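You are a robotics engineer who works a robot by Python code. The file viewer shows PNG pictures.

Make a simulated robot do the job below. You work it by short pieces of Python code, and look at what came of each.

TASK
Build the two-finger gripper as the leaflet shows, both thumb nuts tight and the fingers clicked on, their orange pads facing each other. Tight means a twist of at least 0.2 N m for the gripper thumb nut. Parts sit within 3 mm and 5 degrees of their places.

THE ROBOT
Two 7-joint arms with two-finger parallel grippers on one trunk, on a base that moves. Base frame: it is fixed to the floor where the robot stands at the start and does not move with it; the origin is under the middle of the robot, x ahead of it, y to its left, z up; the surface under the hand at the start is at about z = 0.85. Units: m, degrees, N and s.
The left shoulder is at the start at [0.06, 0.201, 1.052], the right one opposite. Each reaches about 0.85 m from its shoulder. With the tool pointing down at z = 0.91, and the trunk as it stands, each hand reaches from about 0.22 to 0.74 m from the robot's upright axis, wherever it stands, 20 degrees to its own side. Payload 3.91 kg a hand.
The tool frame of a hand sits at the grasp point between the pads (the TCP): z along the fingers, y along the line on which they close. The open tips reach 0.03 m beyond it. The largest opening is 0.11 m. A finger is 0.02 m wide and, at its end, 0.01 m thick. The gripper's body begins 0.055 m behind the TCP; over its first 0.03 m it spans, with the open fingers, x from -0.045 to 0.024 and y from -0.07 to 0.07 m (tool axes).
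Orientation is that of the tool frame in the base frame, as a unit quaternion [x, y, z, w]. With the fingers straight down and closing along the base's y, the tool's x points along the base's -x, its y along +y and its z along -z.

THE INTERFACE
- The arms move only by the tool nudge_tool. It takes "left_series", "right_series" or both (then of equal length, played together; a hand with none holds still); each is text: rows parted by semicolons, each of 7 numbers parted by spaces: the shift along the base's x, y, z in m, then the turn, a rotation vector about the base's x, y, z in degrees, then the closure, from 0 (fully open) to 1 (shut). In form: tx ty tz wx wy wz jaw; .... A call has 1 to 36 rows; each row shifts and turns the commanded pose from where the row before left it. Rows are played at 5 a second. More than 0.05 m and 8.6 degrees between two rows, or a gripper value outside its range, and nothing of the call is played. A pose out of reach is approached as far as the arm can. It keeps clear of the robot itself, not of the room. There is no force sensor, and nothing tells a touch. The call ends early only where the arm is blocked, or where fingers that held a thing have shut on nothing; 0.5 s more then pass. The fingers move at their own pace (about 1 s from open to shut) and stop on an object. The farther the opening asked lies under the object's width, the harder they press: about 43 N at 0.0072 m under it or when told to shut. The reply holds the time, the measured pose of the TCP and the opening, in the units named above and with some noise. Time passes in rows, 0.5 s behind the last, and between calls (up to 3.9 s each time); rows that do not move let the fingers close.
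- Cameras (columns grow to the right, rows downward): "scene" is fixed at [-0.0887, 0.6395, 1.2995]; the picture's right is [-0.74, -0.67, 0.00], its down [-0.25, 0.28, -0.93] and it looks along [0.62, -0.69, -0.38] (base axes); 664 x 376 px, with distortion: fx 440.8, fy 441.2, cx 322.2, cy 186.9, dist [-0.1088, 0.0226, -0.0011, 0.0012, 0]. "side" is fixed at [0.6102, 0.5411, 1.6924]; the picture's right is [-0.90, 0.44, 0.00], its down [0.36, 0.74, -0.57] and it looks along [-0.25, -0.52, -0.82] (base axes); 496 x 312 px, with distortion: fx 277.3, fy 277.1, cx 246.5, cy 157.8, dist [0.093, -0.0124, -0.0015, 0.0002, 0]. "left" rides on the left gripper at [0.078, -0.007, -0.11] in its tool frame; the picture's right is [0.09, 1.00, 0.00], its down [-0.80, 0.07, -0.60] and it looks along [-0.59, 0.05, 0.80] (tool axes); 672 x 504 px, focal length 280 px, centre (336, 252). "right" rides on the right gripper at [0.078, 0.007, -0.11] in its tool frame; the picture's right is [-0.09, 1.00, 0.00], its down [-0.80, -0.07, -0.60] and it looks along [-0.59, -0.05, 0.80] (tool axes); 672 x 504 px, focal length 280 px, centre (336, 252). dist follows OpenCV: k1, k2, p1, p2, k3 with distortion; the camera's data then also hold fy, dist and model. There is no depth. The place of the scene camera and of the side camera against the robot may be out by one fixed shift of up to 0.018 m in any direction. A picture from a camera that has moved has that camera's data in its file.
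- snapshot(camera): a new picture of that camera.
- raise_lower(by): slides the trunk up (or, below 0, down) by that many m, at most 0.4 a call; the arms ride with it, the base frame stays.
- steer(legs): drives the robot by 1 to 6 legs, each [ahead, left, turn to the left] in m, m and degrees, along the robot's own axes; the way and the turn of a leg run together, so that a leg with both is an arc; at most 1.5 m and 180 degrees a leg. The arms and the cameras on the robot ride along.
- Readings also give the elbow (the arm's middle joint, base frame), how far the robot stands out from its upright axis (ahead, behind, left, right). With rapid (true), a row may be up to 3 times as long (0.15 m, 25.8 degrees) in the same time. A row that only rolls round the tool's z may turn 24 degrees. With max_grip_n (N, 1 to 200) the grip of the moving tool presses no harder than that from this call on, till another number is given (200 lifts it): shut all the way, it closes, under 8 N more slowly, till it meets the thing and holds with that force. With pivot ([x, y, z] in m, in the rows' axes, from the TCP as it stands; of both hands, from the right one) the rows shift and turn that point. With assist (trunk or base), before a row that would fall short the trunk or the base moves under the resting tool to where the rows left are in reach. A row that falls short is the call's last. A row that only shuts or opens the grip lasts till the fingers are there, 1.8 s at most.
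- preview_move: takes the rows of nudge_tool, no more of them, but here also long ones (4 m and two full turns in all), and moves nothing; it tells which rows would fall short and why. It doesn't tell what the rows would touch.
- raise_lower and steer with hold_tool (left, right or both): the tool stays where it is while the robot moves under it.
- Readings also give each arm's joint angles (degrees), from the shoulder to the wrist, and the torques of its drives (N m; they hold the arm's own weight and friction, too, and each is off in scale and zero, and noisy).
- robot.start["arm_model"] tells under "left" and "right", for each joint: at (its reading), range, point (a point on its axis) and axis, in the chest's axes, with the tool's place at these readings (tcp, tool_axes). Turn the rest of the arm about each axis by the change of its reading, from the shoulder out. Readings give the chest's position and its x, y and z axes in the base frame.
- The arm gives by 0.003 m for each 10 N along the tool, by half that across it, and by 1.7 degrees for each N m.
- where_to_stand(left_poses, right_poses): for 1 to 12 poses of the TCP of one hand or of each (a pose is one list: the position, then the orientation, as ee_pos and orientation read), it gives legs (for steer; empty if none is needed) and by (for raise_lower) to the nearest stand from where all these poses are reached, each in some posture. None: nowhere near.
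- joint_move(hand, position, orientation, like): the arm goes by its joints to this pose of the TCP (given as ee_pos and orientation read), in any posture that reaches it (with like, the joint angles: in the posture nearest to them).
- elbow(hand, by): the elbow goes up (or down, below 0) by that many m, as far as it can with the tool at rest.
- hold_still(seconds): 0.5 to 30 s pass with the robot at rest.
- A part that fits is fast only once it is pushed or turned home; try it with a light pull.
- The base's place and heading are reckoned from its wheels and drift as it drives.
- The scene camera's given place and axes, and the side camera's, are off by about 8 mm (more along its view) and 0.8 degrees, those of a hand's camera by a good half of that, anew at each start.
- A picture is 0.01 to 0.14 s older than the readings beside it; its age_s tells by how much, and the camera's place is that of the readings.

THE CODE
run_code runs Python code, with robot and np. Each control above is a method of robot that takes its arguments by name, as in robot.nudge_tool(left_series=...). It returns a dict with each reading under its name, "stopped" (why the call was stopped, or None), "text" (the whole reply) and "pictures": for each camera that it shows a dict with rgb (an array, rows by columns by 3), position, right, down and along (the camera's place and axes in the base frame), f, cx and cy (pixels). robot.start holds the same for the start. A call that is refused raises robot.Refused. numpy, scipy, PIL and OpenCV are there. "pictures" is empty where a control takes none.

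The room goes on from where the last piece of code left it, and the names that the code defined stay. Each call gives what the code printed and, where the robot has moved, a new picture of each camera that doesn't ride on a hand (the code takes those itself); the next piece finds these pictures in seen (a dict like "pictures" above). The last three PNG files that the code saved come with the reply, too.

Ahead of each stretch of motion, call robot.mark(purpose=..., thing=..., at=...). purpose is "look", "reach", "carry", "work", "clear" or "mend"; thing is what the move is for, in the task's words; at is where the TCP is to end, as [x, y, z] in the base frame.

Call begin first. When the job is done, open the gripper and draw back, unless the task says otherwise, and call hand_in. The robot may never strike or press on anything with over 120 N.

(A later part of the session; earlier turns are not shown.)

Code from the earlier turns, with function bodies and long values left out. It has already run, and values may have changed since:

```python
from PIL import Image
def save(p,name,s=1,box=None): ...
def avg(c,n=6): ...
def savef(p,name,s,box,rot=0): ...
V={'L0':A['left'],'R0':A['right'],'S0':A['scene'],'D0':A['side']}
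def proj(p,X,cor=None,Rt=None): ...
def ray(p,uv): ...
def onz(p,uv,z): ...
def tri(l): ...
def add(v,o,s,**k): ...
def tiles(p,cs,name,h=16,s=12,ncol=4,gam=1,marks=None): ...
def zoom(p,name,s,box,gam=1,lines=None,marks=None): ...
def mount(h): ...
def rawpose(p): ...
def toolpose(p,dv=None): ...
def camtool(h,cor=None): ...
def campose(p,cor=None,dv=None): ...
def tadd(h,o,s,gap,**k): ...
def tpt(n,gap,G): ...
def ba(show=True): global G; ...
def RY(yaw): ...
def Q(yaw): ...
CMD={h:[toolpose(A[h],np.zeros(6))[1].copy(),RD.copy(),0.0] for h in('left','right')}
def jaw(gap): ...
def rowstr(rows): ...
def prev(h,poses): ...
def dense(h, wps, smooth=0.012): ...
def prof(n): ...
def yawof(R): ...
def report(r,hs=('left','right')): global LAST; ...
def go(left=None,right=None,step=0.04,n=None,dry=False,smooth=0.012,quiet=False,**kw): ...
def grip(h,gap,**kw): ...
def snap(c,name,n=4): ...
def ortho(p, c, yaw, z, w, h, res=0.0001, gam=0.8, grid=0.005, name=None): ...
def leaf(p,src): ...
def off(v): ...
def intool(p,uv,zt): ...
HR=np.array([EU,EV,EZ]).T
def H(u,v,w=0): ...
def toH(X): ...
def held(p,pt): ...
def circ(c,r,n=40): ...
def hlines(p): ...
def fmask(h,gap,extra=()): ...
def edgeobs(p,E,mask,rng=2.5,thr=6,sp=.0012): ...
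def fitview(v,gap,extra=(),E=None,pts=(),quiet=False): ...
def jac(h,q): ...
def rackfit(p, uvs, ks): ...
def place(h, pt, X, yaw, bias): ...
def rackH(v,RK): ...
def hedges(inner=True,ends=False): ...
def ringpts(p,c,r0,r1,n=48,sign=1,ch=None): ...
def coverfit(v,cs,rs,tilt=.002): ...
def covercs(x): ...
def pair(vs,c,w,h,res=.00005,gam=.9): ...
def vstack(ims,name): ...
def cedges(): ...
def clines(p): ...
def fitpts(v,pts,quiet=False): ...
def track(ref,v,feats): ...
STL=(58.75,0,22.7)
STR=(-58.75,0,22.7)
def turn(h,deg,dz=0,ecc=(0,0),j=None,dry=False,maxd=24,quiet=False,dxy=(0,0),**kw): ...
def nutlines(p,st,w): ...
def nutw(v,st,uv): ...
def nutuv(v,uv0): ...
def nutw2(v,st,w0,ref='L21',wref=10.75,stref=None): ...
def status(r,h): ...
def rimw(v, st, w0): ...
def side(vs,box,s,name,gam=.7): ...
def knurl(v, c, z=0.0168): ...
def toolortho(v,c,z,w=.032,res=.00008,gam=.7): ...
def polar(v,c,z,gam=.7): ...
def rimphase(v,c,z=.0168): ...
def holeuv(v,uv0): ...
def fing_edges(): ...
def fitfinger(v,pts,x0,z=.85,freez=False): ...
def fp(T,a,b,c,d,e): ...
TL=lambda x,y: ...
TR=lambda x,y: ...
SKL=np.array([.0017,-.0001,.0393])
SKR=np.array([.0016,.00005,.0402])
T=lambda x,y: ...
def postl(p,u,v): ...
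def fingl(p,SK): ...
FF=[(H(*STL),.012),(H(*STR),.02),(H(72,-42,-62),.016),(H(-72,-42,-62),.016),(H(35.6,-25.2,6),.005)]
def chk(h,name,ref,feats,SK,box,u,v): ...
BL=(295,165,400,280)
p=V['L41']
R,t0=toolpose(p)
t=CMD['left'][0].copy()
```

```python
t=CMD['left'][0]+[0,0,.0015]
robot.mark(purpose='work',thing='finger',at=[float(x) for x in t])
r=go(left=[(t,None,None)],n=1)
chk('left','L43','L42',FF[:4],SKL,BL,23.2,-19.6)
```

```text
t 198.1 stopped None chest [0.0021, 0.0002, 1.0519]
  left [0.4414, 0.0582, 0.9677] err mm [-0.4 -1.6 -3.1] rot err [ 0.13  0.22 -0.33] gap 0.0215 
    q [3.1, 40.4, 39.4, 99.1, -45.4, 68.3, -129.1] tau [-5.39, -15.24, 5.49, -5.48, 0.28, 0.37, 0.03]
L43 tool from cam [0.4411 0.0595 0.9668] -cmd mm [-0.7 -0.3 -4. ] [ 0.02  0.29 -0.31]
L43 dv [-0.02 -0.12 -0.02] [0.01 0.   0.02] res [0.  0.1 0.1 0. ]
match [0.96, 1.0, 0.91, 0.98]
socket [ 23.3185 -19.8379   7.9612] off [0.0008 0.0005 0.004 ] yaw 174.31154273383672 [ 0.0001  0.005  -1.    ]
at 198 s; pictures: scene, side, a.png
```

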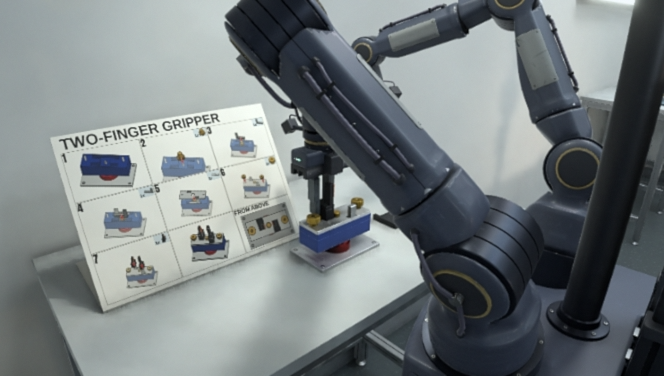

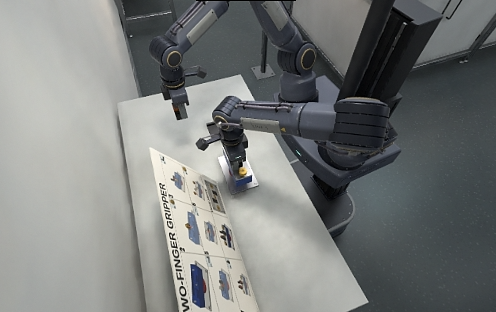

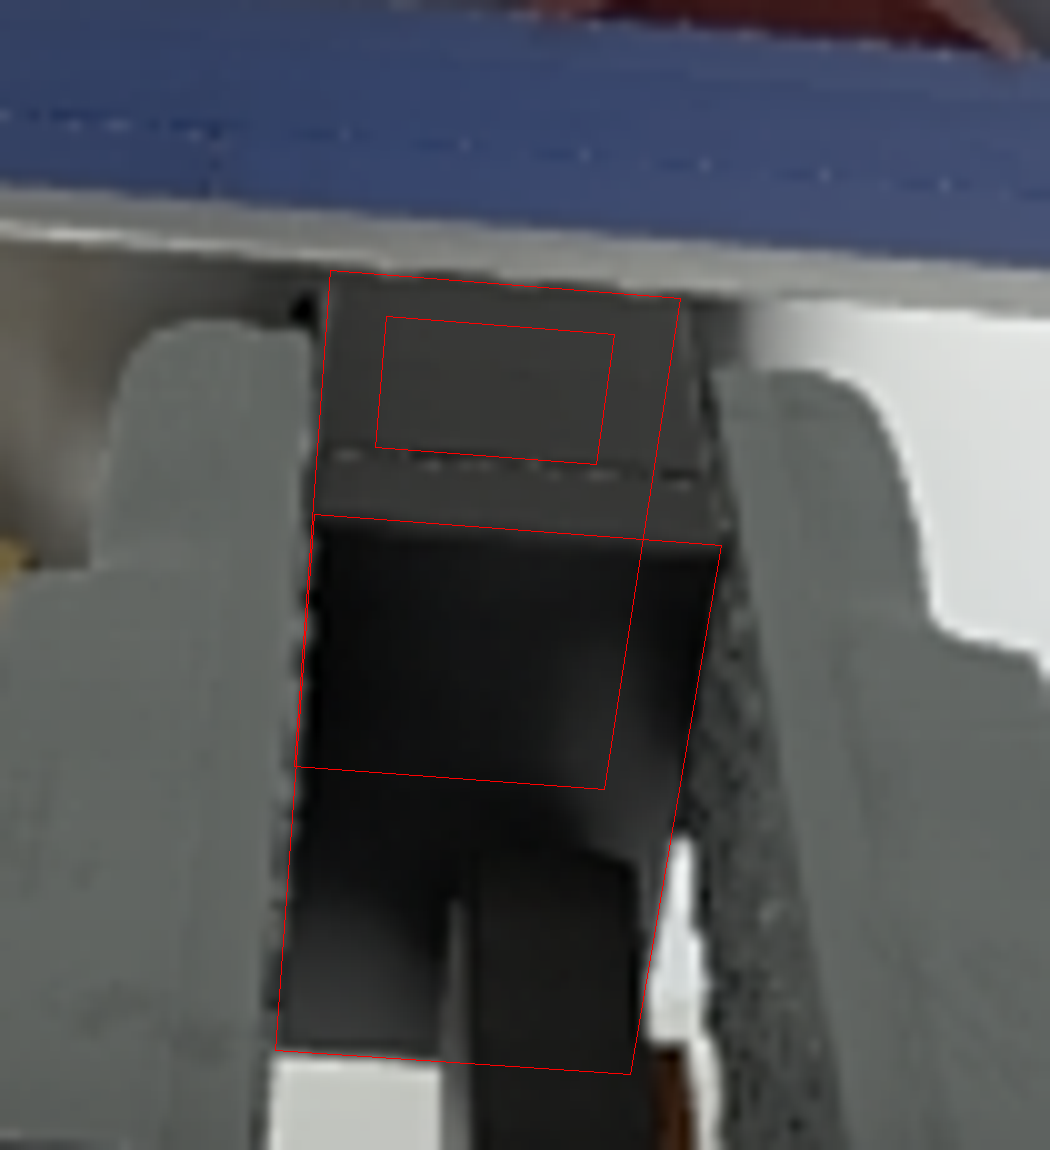

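```python
p=CMD['left'][0].copy();PARKL=[.37,.30,1.08]
robot.mark(purpose='clear',thing='finger',at=PARKL)
grip('left',.030)
hr=place('right',SKR,H(-24.2,19.8,30+22),-5.6,(.0008,.001,0));print(hr)
WL=[(p+[0,0,.025],None,None),(p+[0,0,.08],None,jaw(.045)),(PARKL,None,0.)]
go(left=WL,step=.045,dry=True)
r=go(left=WL,step=.045)
robot.mark(purpose='carry',thing='finger',at=[float(x) for x in hr])
r=go(right=[(hr,RY(-5.6),None)],step=.04)
snap('right','R45',8)
zoom(V['R45'],'a.png',4,(210,60,490,300),.8)
```

```text
t 199.1 stopped None chest [0.0016, 0.0003, 1.0521]
  left [0.4408, 0.0604, 0.9701] err mm [-1.   0.6 -0.7] rot err [0.12 0.11 0.13] gap 0.0305 
    q [3.0, 40.2, 39.4, 98.9, -45.1, 68.6, -128.8] tau [-4.5, -11.75, 4.22, -5.05, 0.08, -0.01, -0.01]
[0.4008 0.0168 1.0117]
11 rows every row is in reach
t 202.8 stopped None chest [0.0015, -0.0004, 1.0503]
  left [0.3694, 0.2988, 1.0806] err mm [-0.6 -1.2  0.6] rot err [-0.11  0.12 -0.22] gap 0.1082 
    q [81.6, 9.4, 87.4, 104.5, -29.8, 79.0, -172.8] tau [-2.37, -6.77, 3.19, -6.03, 0.08, -0.04, 0.05]
t 205.0 stopped None chest [0.0012, 0.0001, 1.0503]
  right [0.3991, 0.0161, 1.0094] err mm [-1.7 -0.7 -2.3] rot err [ 0.01  0.23 -0.24] gap 0.0212 
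    q [-36.6, 33.7, 1.3, 96.1, -18.2, 64.0, 53.6] tau [-3.36, -11.23, 0.92, -5.52, 0.06, -0.11, -0.04]
R45 tool from cam [0.4004 0.0163 1.0118] -cmd mm [-0.3 -0.5  0.1] [ 0.05  0.04 -0.25]
at 205 s; pictures: scene, side, a.png
```

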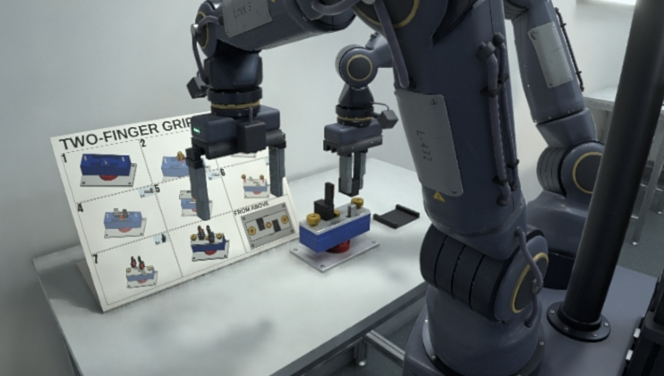

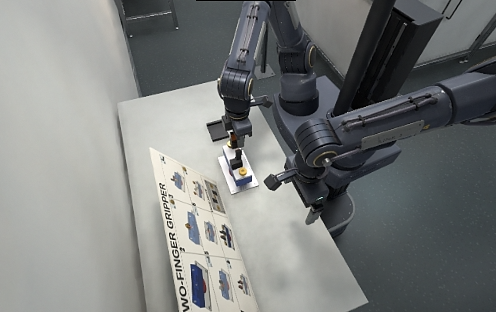

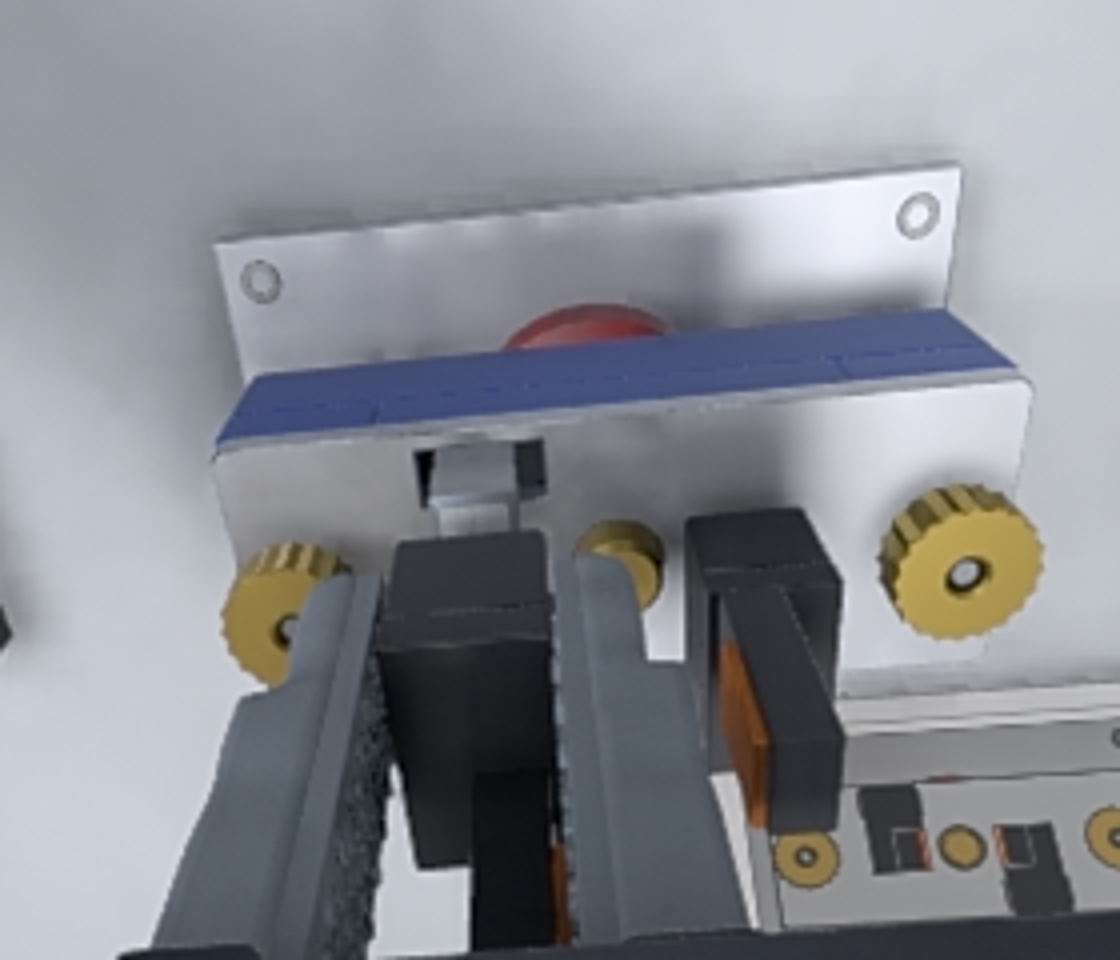

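```python
T=lambda x,y:(210+x/4,60+y/4)
fitpts('R45',[(H(*STL),T(966,573)),(H(70.7,40.7,-62),T(917,215)),(H(-70.7,40.7,-62),T(261,281)),(H(-35.6,25.2,6),T(414,451)),(H(-12.3,25.2,6),T(543,438)),(H(-12.3,14,6),T(547,497))])
p=V['R45']
zoom(p,'a.png',16,(298,160,358,225),.8,postl(p,-24.3,19.8)+fingl(p,SKR)[:1])
print(toH(held(p,SKR)),off('R45'),yawof(toolpose(p)[0]),toolpose(p)[0][:,2]@HR)
```

```text
R45 dv [-0.66 -0.17 -0.56] [ 0.04 -0.04 -0.03] res [0.2 0.5 0.8 1.  0.5 0.1]
[-23.7827  20.0438  51.5674] [0.001  0.0006 0.0004] -5.880777710740706 [ 0.0016  0.0002 -1.    ]
at 205 s; pictures: a.png
```

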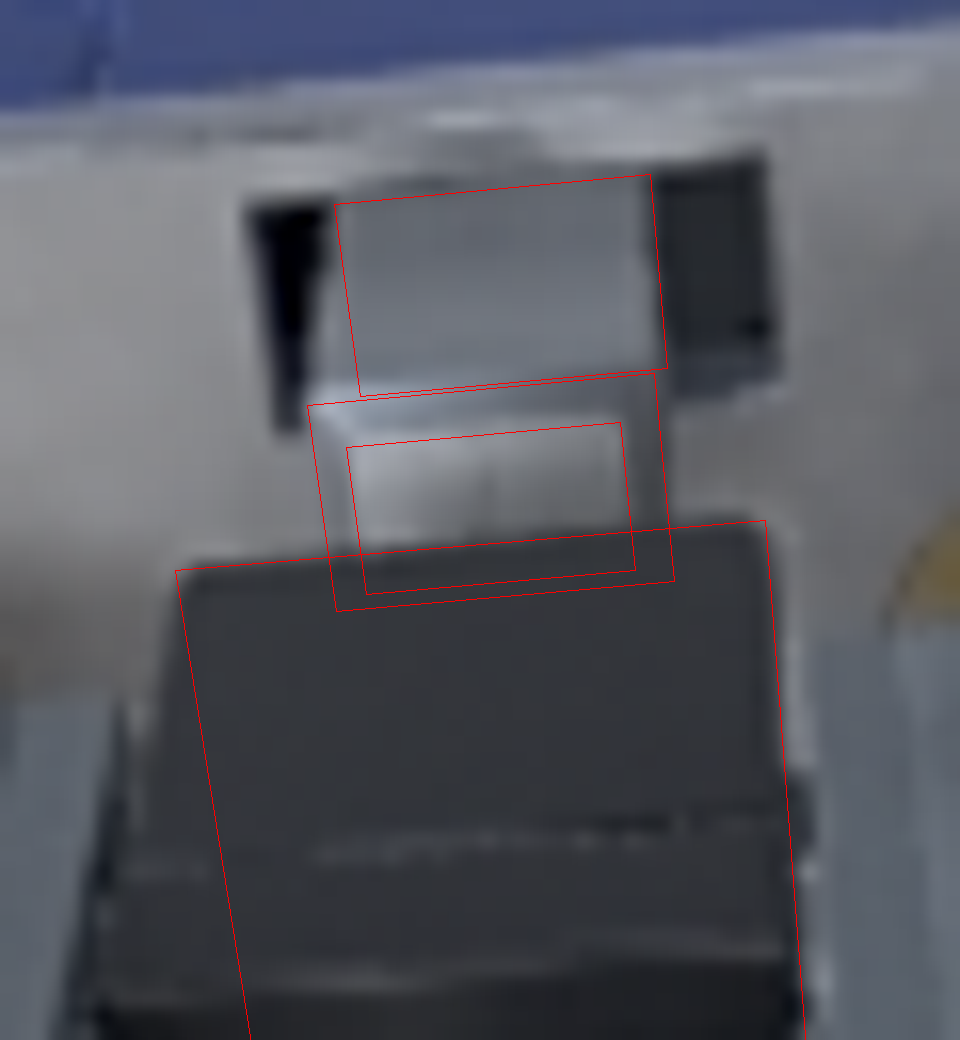

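```python
d=H(-24.2,19.9,32)-held(V['R45'],SKR);t=CMD['right'][0]+d;print(d)
robot.mark(purpose='carry',thing='finger',at=[float(x) for x in t])
r=go(right=[(t,RY(-5.45),None)],n=4)
FN=[(H(*STL),.02),(H(72,42,-62),.016),(H(-72,42,-62),.016),(H(-35.6,25.2,6),.005),(H(-12.3,25.2,6),.005),(H(-69,30,4),.010)]
BR=(275,165,380,280)
chk('right','R46','R45',FN,SKR,BR,-24.2,20)
```

```text
[ 0.0001 -0.0004 -0.0196]
t 206.2 stopped None chest [0.0012, 0.0001, 1.0503]
  right [0.403, 0.0143, 0.992] err mm [ 2.1 -2.1 -0.1] rot err [ 0.01  0.23 -0.51] gap 0.0212 
    q [-36.0, 35.2, 0.8, 97.7, -18.7, 60.8, 53.7] tau [-3.67, -11.57, 0.92, -5.67, -0.01, -0.1, -0.01]
R46 tool from cam [0.4008 0.0143 0.9926] -cmd mm [-0.  -2.   0.4] [ 0.05  0.17 -0.52]
R46 dv [ 0.35  0.53 -0.56] [ 0.01 -0.03  0.02] res [0.2 0.2 0.3 0.2 0.3 0.3]
match [0.97, 0.97, 0.95, 0.98, 0.98, 0.98]
socket [-24.9399  18.5858  32.3071] off [-0.0003  0.0015  0.0001] yaw -5.948955780585458 [ 0.0007  0.0025 -1.    ]
at 206 s; pictures: scene, side, a.png
```

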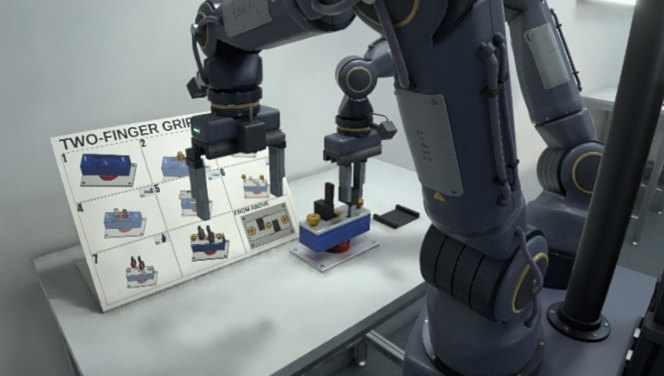

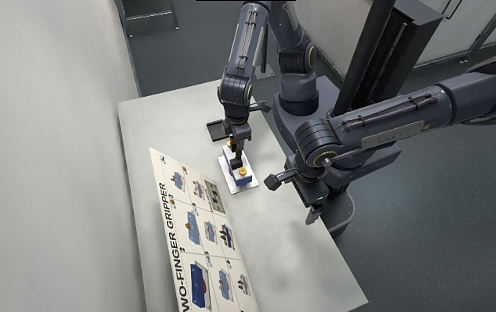

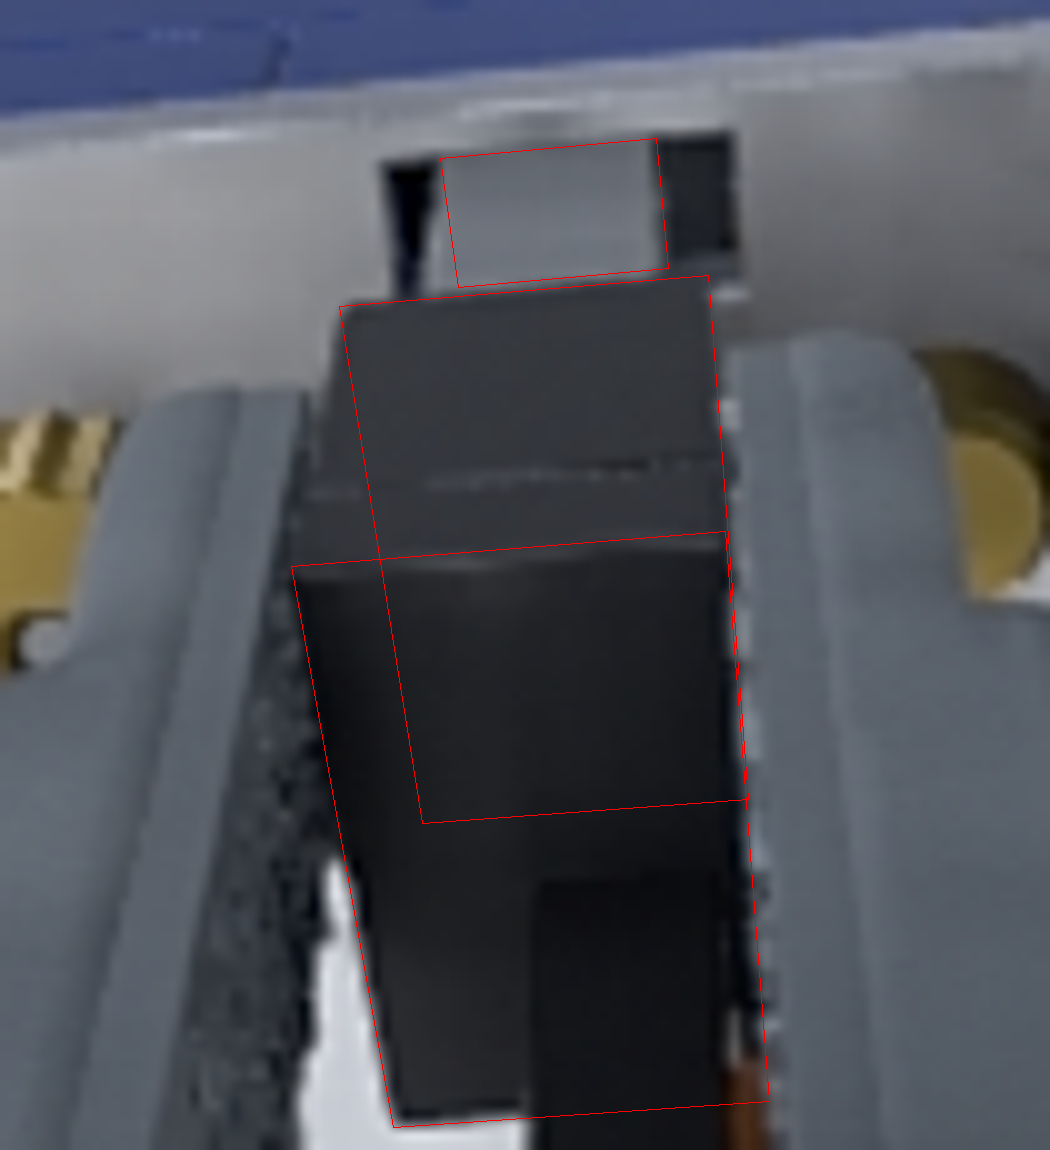

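```python
d=H(-24.25,19.8,31)-held(V['R46'],SKR);t=CMD['right'][0]+d;print(d)
robot.mark(purpose='carry',thing='finger',at=[float(x) for x in t-[0,0,.006]])
r=go(right=[(t,None,None),(t-[0,0,.006],None,None)],n=5,smooth=.0004)
chk('right','R47','R46',FN,SKR,BR,-24.2,20)
```

```text
[-0.0011  0.0008 -0.0013]
t 207.5 stopped None chest [0.0013, 0.0001, 1.0503]
  right [0.3987, 0.0151, 0.9841] err mm [-1.  -2.1 -0.7] rot err [ 0.01  0.23 -0.51] gap 0.0212 
    q [-36.1, 35.7, 0.7, 98.7, -18.9, 59.4, 54.2] tau [-3.11, -11.42, 0.91, -5.66, 0.09, 0.05, -0.07]
R47 tool from cam [0.3986 0.0154 0.9844] -cmd mm [-1.1 -1.8 -0.5] [ 0.06  0.09 -0.44]
R47 dv [0.01 0.42 0.22] [ 0.01  0.   -0.  ] res [0.1 0.1 0.1 0.2 0.2 0.1]
match [0.98, 0.97, 0.95, 0.93, 0.95, 0.96]
socket [-24.264   21.1963  24.8886] off [0.0011 0.0014 0.0002] yaw -5.8883696208167855 [ 0.001   0.0017 -1.    ]
at 208 s; pictures: scene, side, a.png
```

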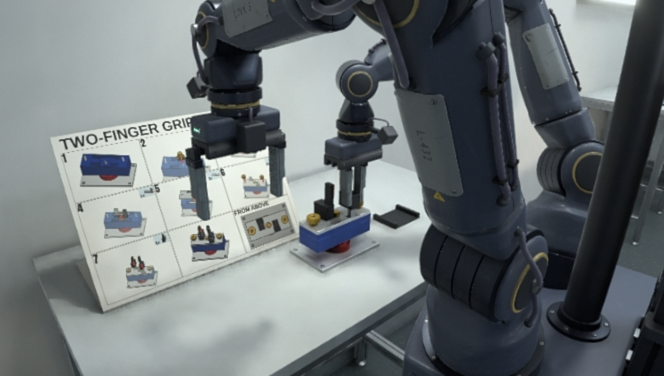

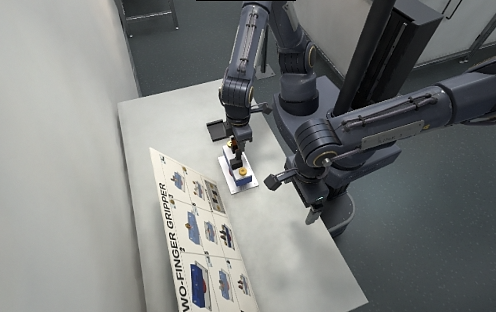

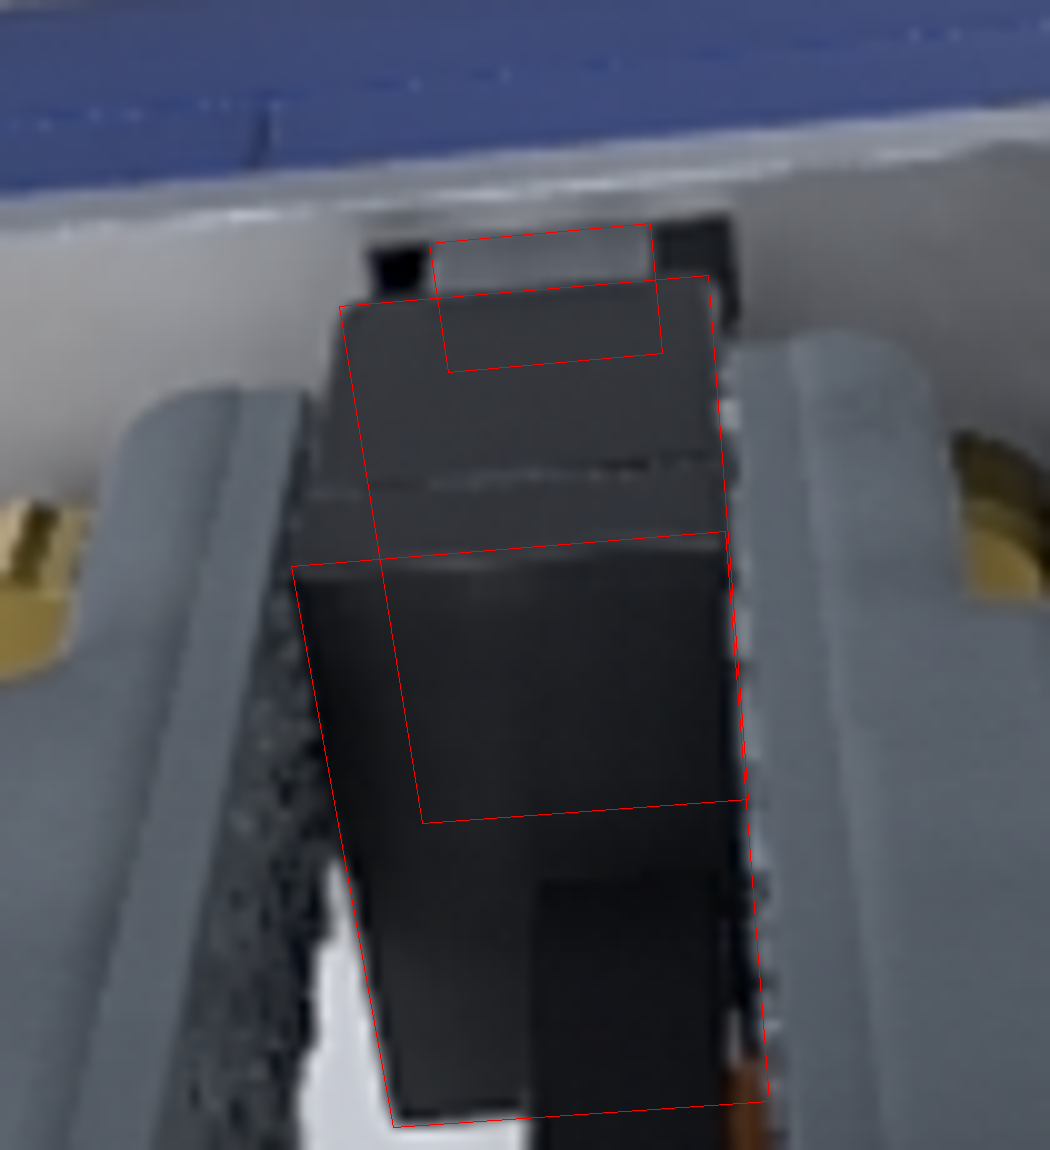

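```python
p=CMD['right'][0].copy();seat=p+[.0009,0,-.0174];t=seat-[0,0,.0075]
robot.mark(purpose='work',thing='finger',at=[float(x) for x in seat])
dz=[-.002,-.004,-.005,-.004,-.003,-.0025,-.0024,-.002];dx=[.0005,.0004]+[0]*6
r=robot.nudge_tool(right_series=rowstr([[a,0,b,0,0,0,1] for a,b in zip(dx,dz)]));CMD['right'][0]=p+[sum(dx),0,sum(dz)];report(r,['right'])
chk('right','R48','R47',FN[:3]+FN[5:],SKR,BR,-24.2,20)
```

```text
t 209.3 stopped None chest [-0.0001, 0.0001, 1.0527]
  right [0.3997, 0.0153, 0.9675] err mm [-0.9 -1.9  7.6] rot err [-0.11  0.12 -0.28] gap 0.0212 
    q [-35.6, 37.5, 0.2, 99.5, -19.5, 56.7, 54.4] tau [-1.52, -4.59, -0.16, -1.79, -0.1, -1.14, -0.02]
R48 tool from cam [0.4    0.0155 0.969 ] -cmd mm [-0.7 -1.7  9. ] [ 0.05 -0.05 -0.51]
R48 dv [-0.55  0.28 -0.66] [-0.01  0.01  0.06] res [0.1 0.2 0.1 0.2]
match [0.97, 0.96, 0.95, 0.98]
socket [-24.2512  20.3104   8.589 ] off [ 0.0012  0.0014 -0.0084] yaw -5.89779086141615 [ 0.0008 -0.0007 -1.    ]
at 209 s; pictures: scene, side, a.png
```

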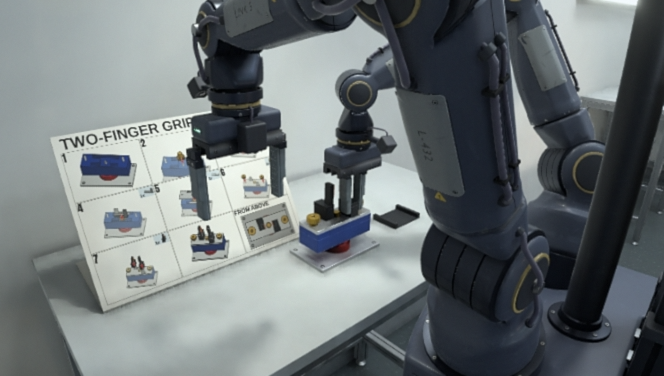

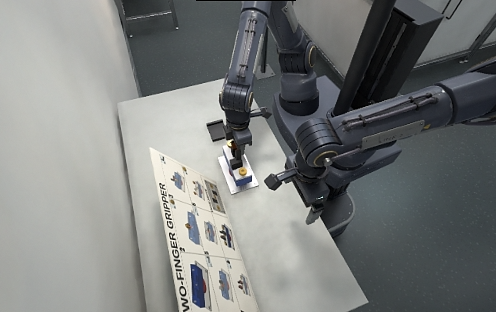

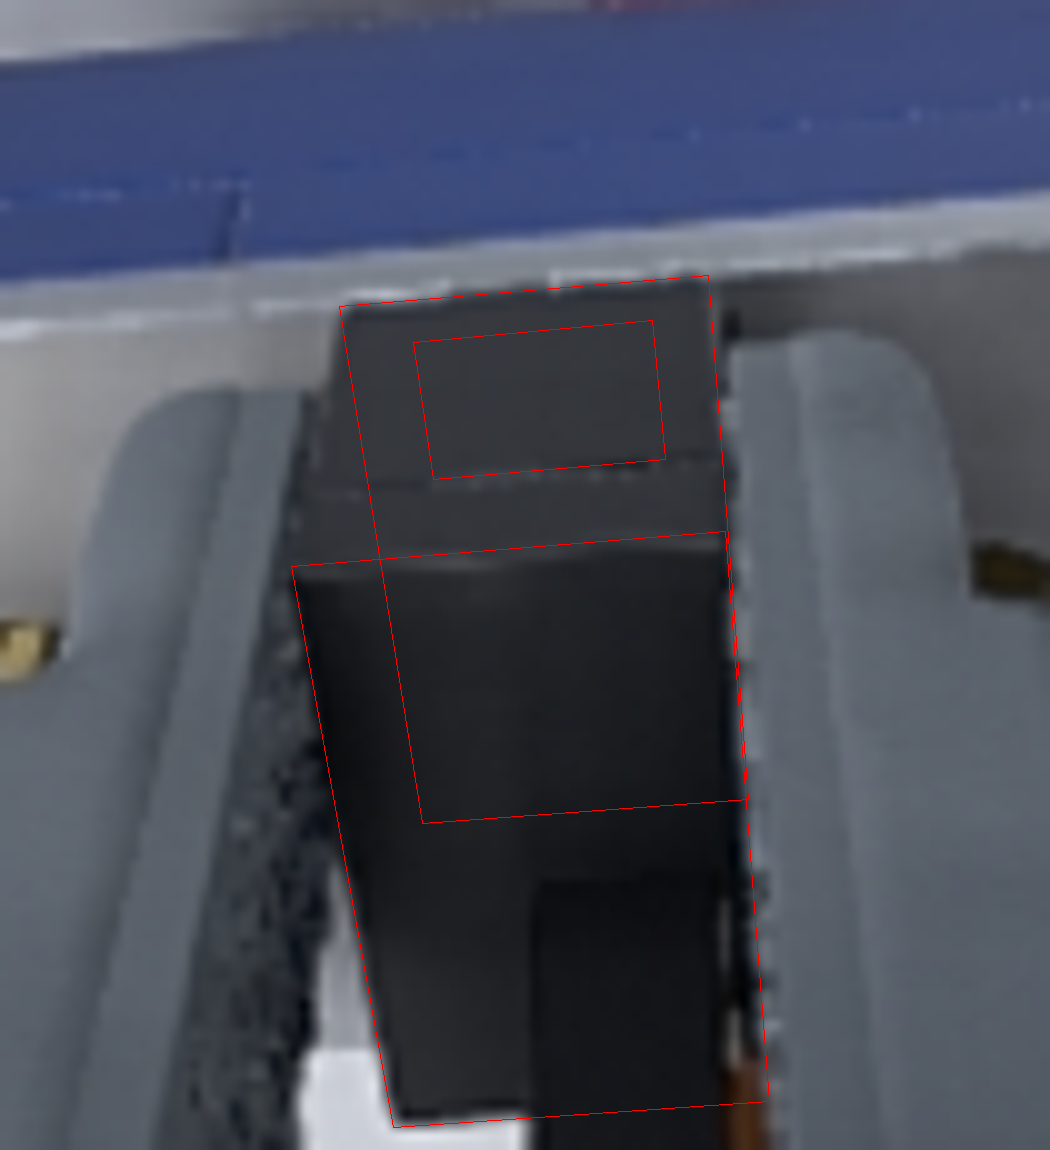

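```python
t=CMD['right'][0].copy();t[2]=.9712
robot.mark(purpose='work',thing='finger',at=[float(x) for x in t])
r=go(right=[(t,None,None)],n=4)
chk('right','R49','R48',FN[:3]+FN[5:],SKR,BR,-24.2,20)
```

```text
t 210.3 stopped None chest [0.0008, 0.0012, 1.0495]
  right [0.4003, 0.0176, 0.9685] err mm [-0.3  0.4 -2.7] rot err [ 0.02  0.34 -0.28] gap 0.0212 
    q [-35.6, 37.3, 0.3, 99.4, -19.2, 57.1, 54.3] tau [-4.2, -14.64, 0.69, -6.44, -0.24, -0.25, 0.0]
R49 tool from cam [0.4007 0.0154 0.9683] -cmd mm [ 0.1 -1.8 -2.9] [-0.06  0.34 -0.47]
R49 dv [-0.89  0.39  0.59] [ 0.01 -0.01  0.  ] res [0.1 0.  0.1 0.2]
match [0.98, 0.98, 0.97, 0.99]
socket [-24.2495  20.1689   9.16  ] off [0.0008 0.0014 0.0023] yaw -5.922988834423808 [-0.0014  0.0057 -1.    ]
at 210 s; pictures: scene, side, a.png
```

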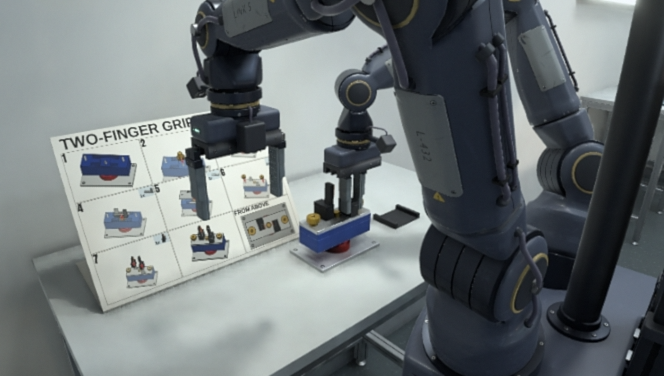

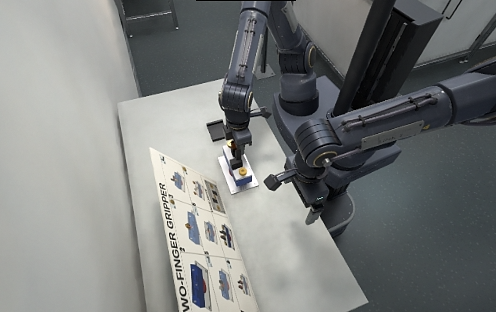

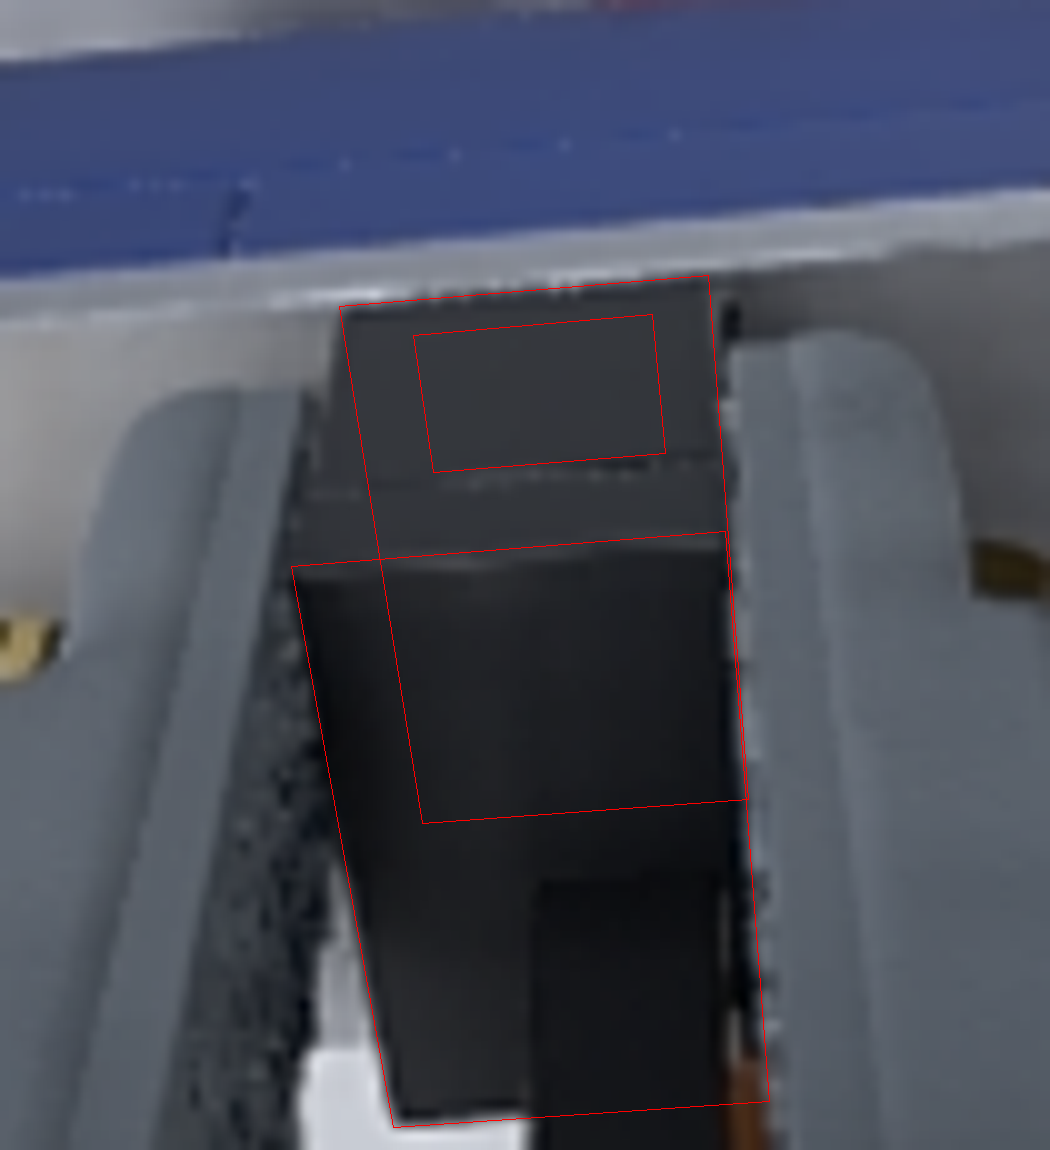

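```python
p=CMD['right'][0].copy();t=p+[0,0,.08]
robot.mark(purpose='clear',thing='finger',at=[float(x) for x in t])
grip('right',.030)
r=go(right=[(p+[0,0,.05],None,None),(t,None,jaw(.045))],step=.03)
snap('right','R50',8);snap('scene','S50',8)
zoom(V['R50'],'a.png',5,(220,50,460,260),.8)
zoom(V['S50'],'b.png',7,(235,165,395,285),.7)
```

```text
t 211.5 stopped None chest [0.0007, 0.0011, 1.0498]
  right [0.4005, 0.0156, 0.9705] err mm [-0.1 -1.6 -0.7] rot err [0.01 0.23 0.06] gap 0.0305 
    q [-35.7, 37.0, 0.4, 99.4, -19.4, 57.2, 53.9] tau [-3.48, -12.46, 0.8, -5.06, -0.04, -0.16, -0.02]
t 212.6 stopped None chest [0.0007, 0.0011, 1.0498]
  right [0.4021, 0.0155, 1.0509] err mm [ 1.5 -1.7 -0.3] rot err [0.01 0.23 0.06] gap 0.0455 
    q [-37.6, 31.1, 1.7, 92.0, -17.1, 70.9, 52.2] tau [-3.6, -10.96, 0.91, -5.97, 0.03, 0.01, -0.04]
R50 tool from cam [0.4007 0.0162 1.0512] -cmd mm [ 0.  -0.9  0. ] [0.01 0.19 0.03]
at 213 s; pictures: scene, side, a.png, b.png
```

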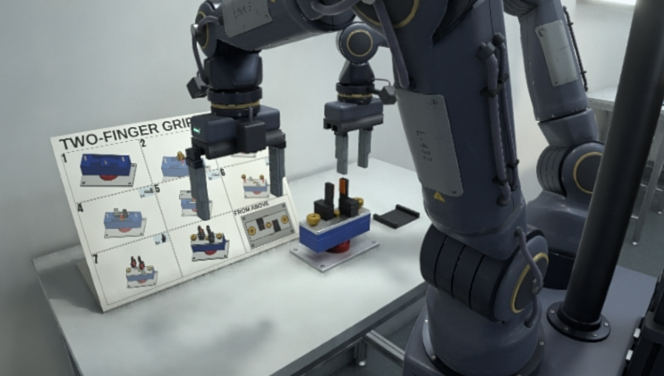

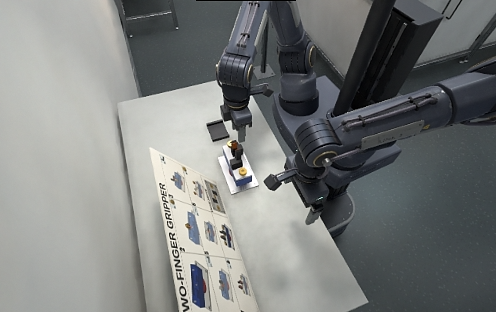

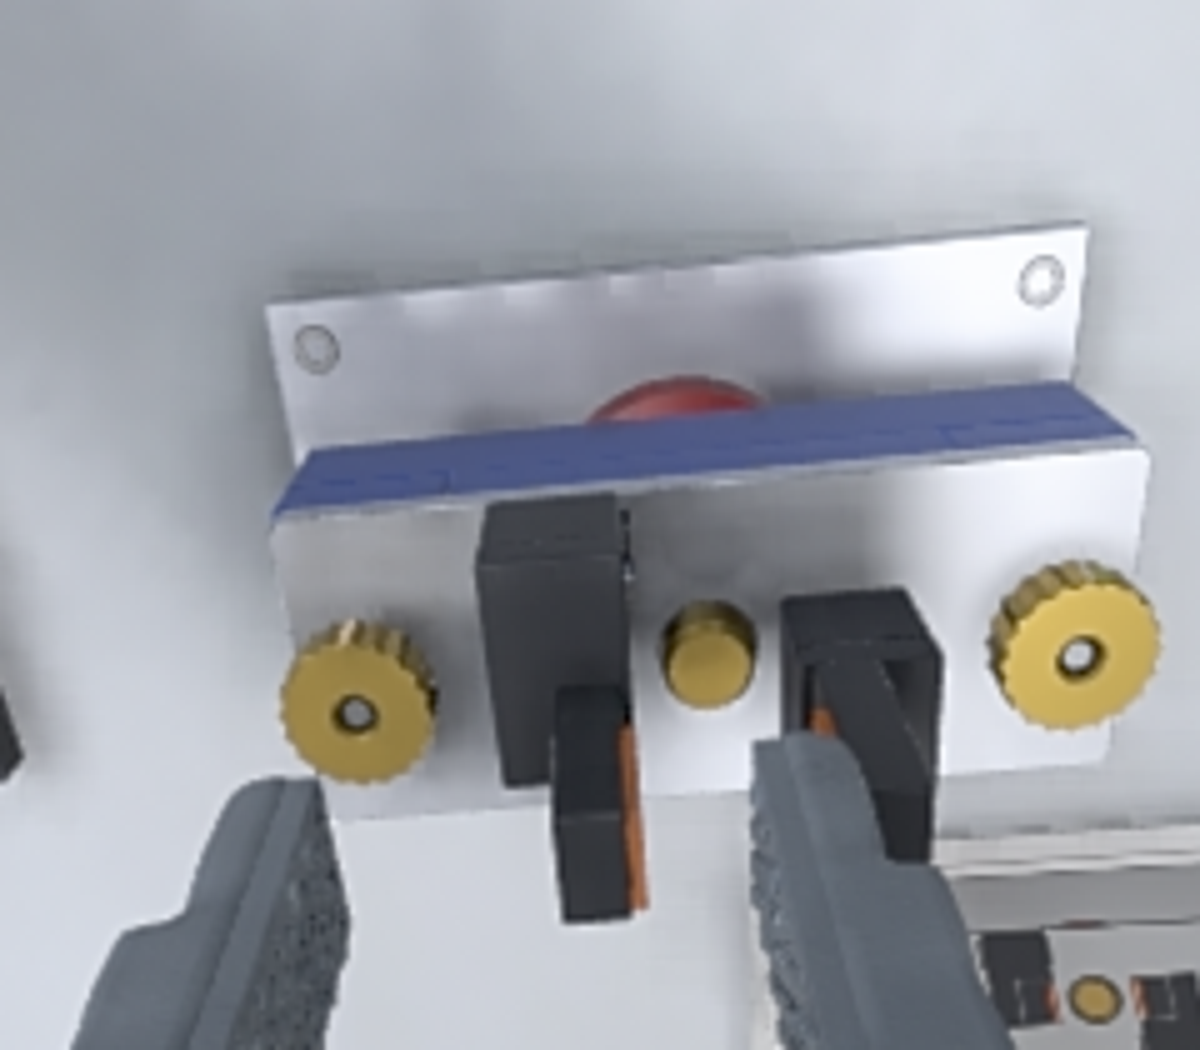

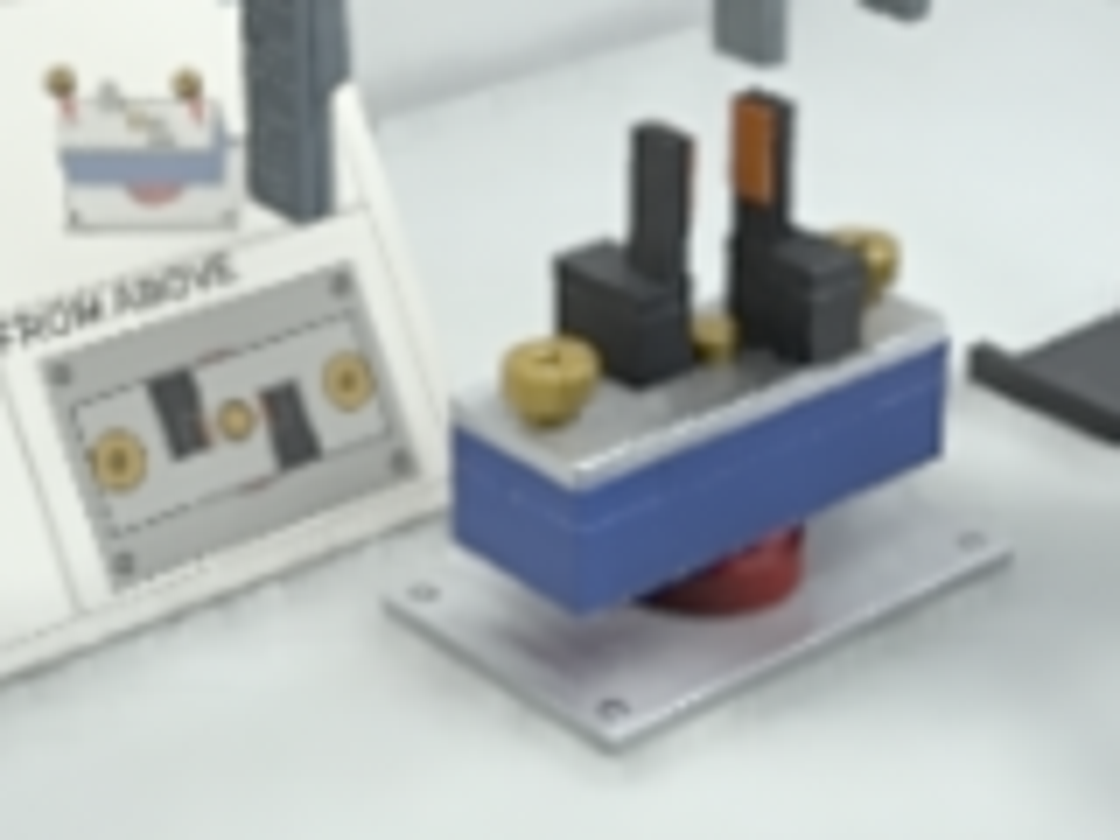

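```python
T=lambda x,y:(220+x/5,50+y/5)
fitpts('R50',[(H(*STL),T(1079,655)),(H(*STR),T(357,713)),(H(70.7,40.7,-62),T(1041,280)),(H(-70.7,40.7,-62),T(317,349)),(H(-.3,0,14.6),T(710,667))])
FH=30.
def model(p):
    L=[]
    bl=[np.array([(12,-1,c),(28,-1,c),(28,10.5,c),(12,10.5,c),(12,-1,c)])/1000 for c in (70,)]
    for s,u in((1,23.3),(-1,-24.2)):
        for e in fing_edges()[:2]+bl:
            L.append(proj(p,np.array([H(u-s*b*1000,-s*20+s*a*1000,8+c*1000) for a,b,c in e])))
        L.append(proj(p,np.array([H(s*58.75+12.6*np.cos(a),12.6*np.sin(a),24) for a in np.linspace(0,2*np.pi,40)])))
    L.append(proj(p,np.array([H(69*i,29.5*j,6) for i,j in((-1,-1),(1,-1),(1,1),(-1,1),(-1,-1))])))
    return L
zoom(V['R50'],'a.png',6,(260,120,460,250),.8,model(V['R50']))
zoom(V['S50'],'b.png',13,(292,170,378,245),.7,model(V['S50']))
```

```text
R50 dv [ 0.53 -0.65 -0.37] [-0.01 -0.02  0.01] res [0.1 0.2 0.1 0.1 0.5]
at 213 s; pictures: a.png, b.png
```

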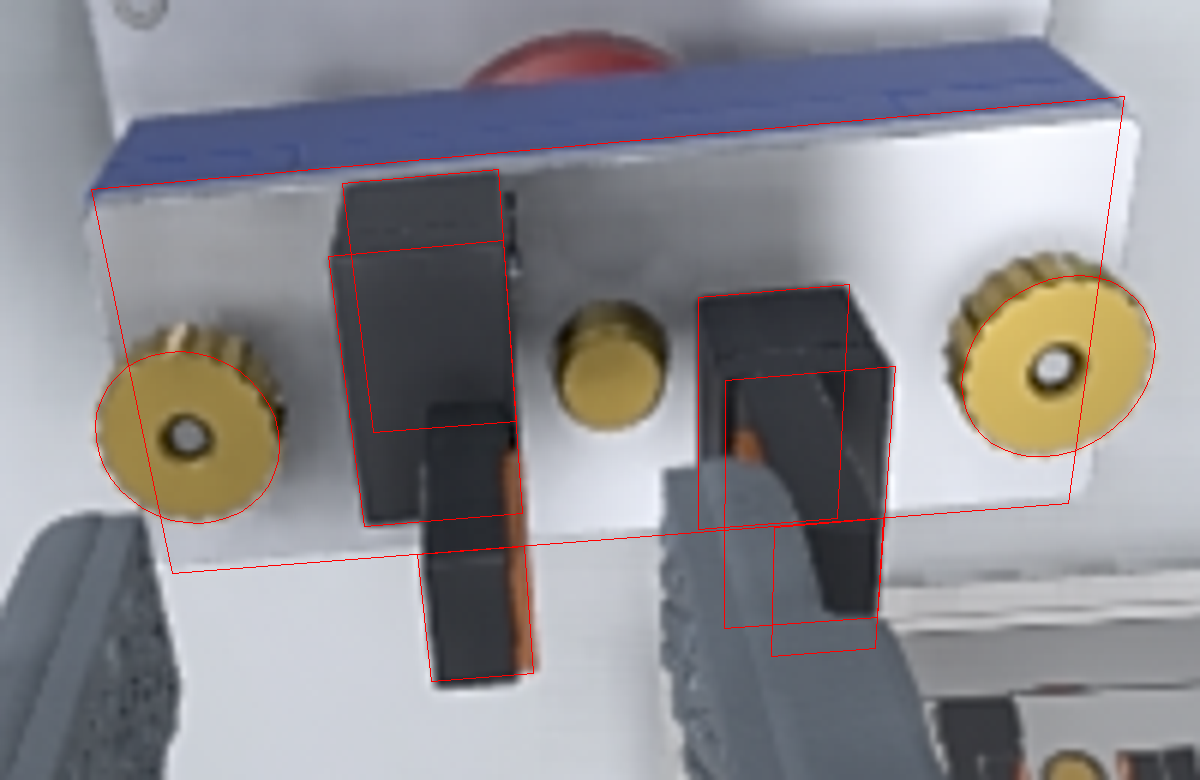

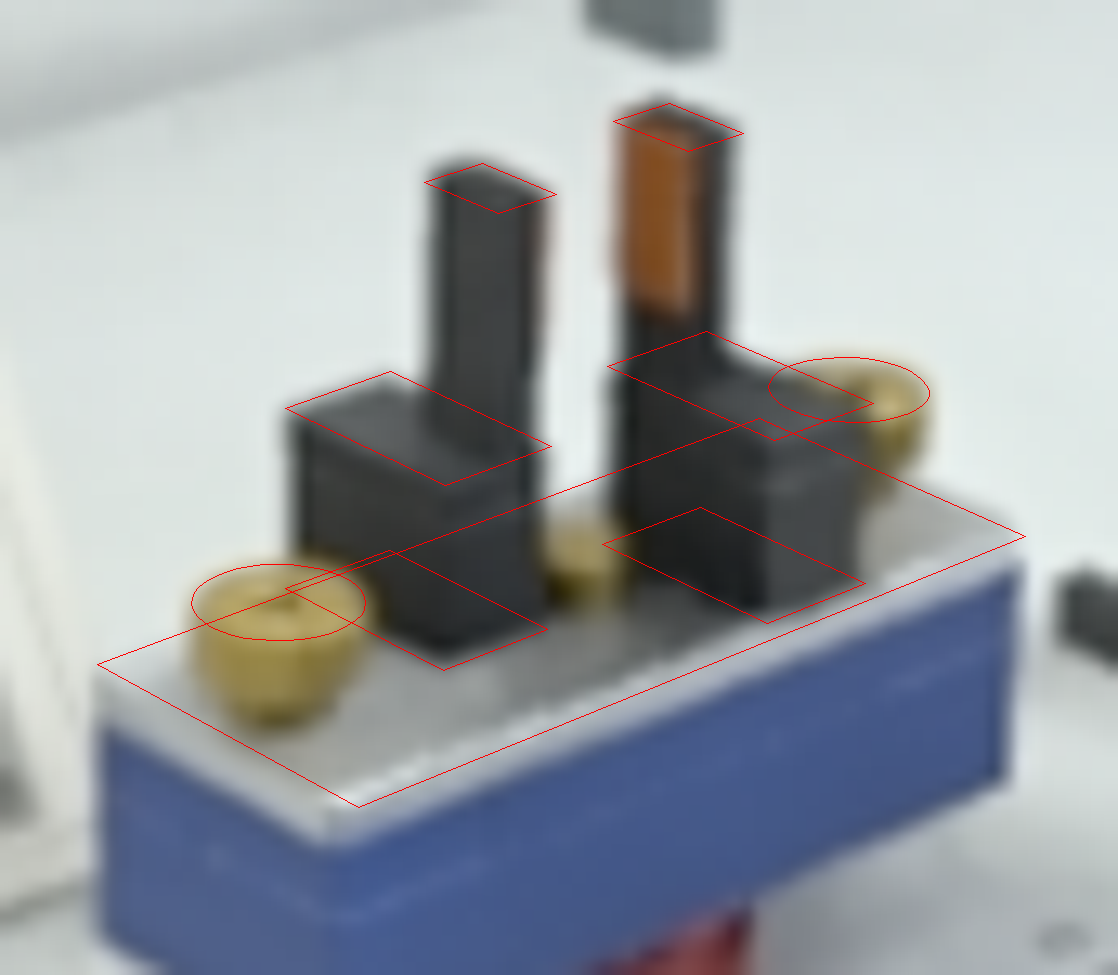

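```python
PARKR=[.37,-.17,1.09]
robot.mark(purpose='clear',thing='two-finger gripper',at=PARKR)
r=go(right=[(PARKR,None,0.)],step=.04)
snap('scene','S51',6)
vstack([Image.fromarray(np.clip(V[v]['rgb'],0,255).astype(np.uint8)).resize((996,564)) for v in('S0','S51')],'a.png')
```

```text
t 214.6 stopped None chest [0.0013, 0.0008, 1.0502]
  right [0.3693, -0.1721, 1.0901] err mm [-0.7 -2.1  0.1] rot err [ 0.01  0.11 -0.17] gap 0.1076 
    q [-23.9, 6.5, -4.4, 105.4, -19.0, 75.9, 31.1] tau [-2.49, -4.98, 1.05, -6.29, -0.07, 0.03, 0.0]
at 215 s; pictures: scene, side, a.png
```

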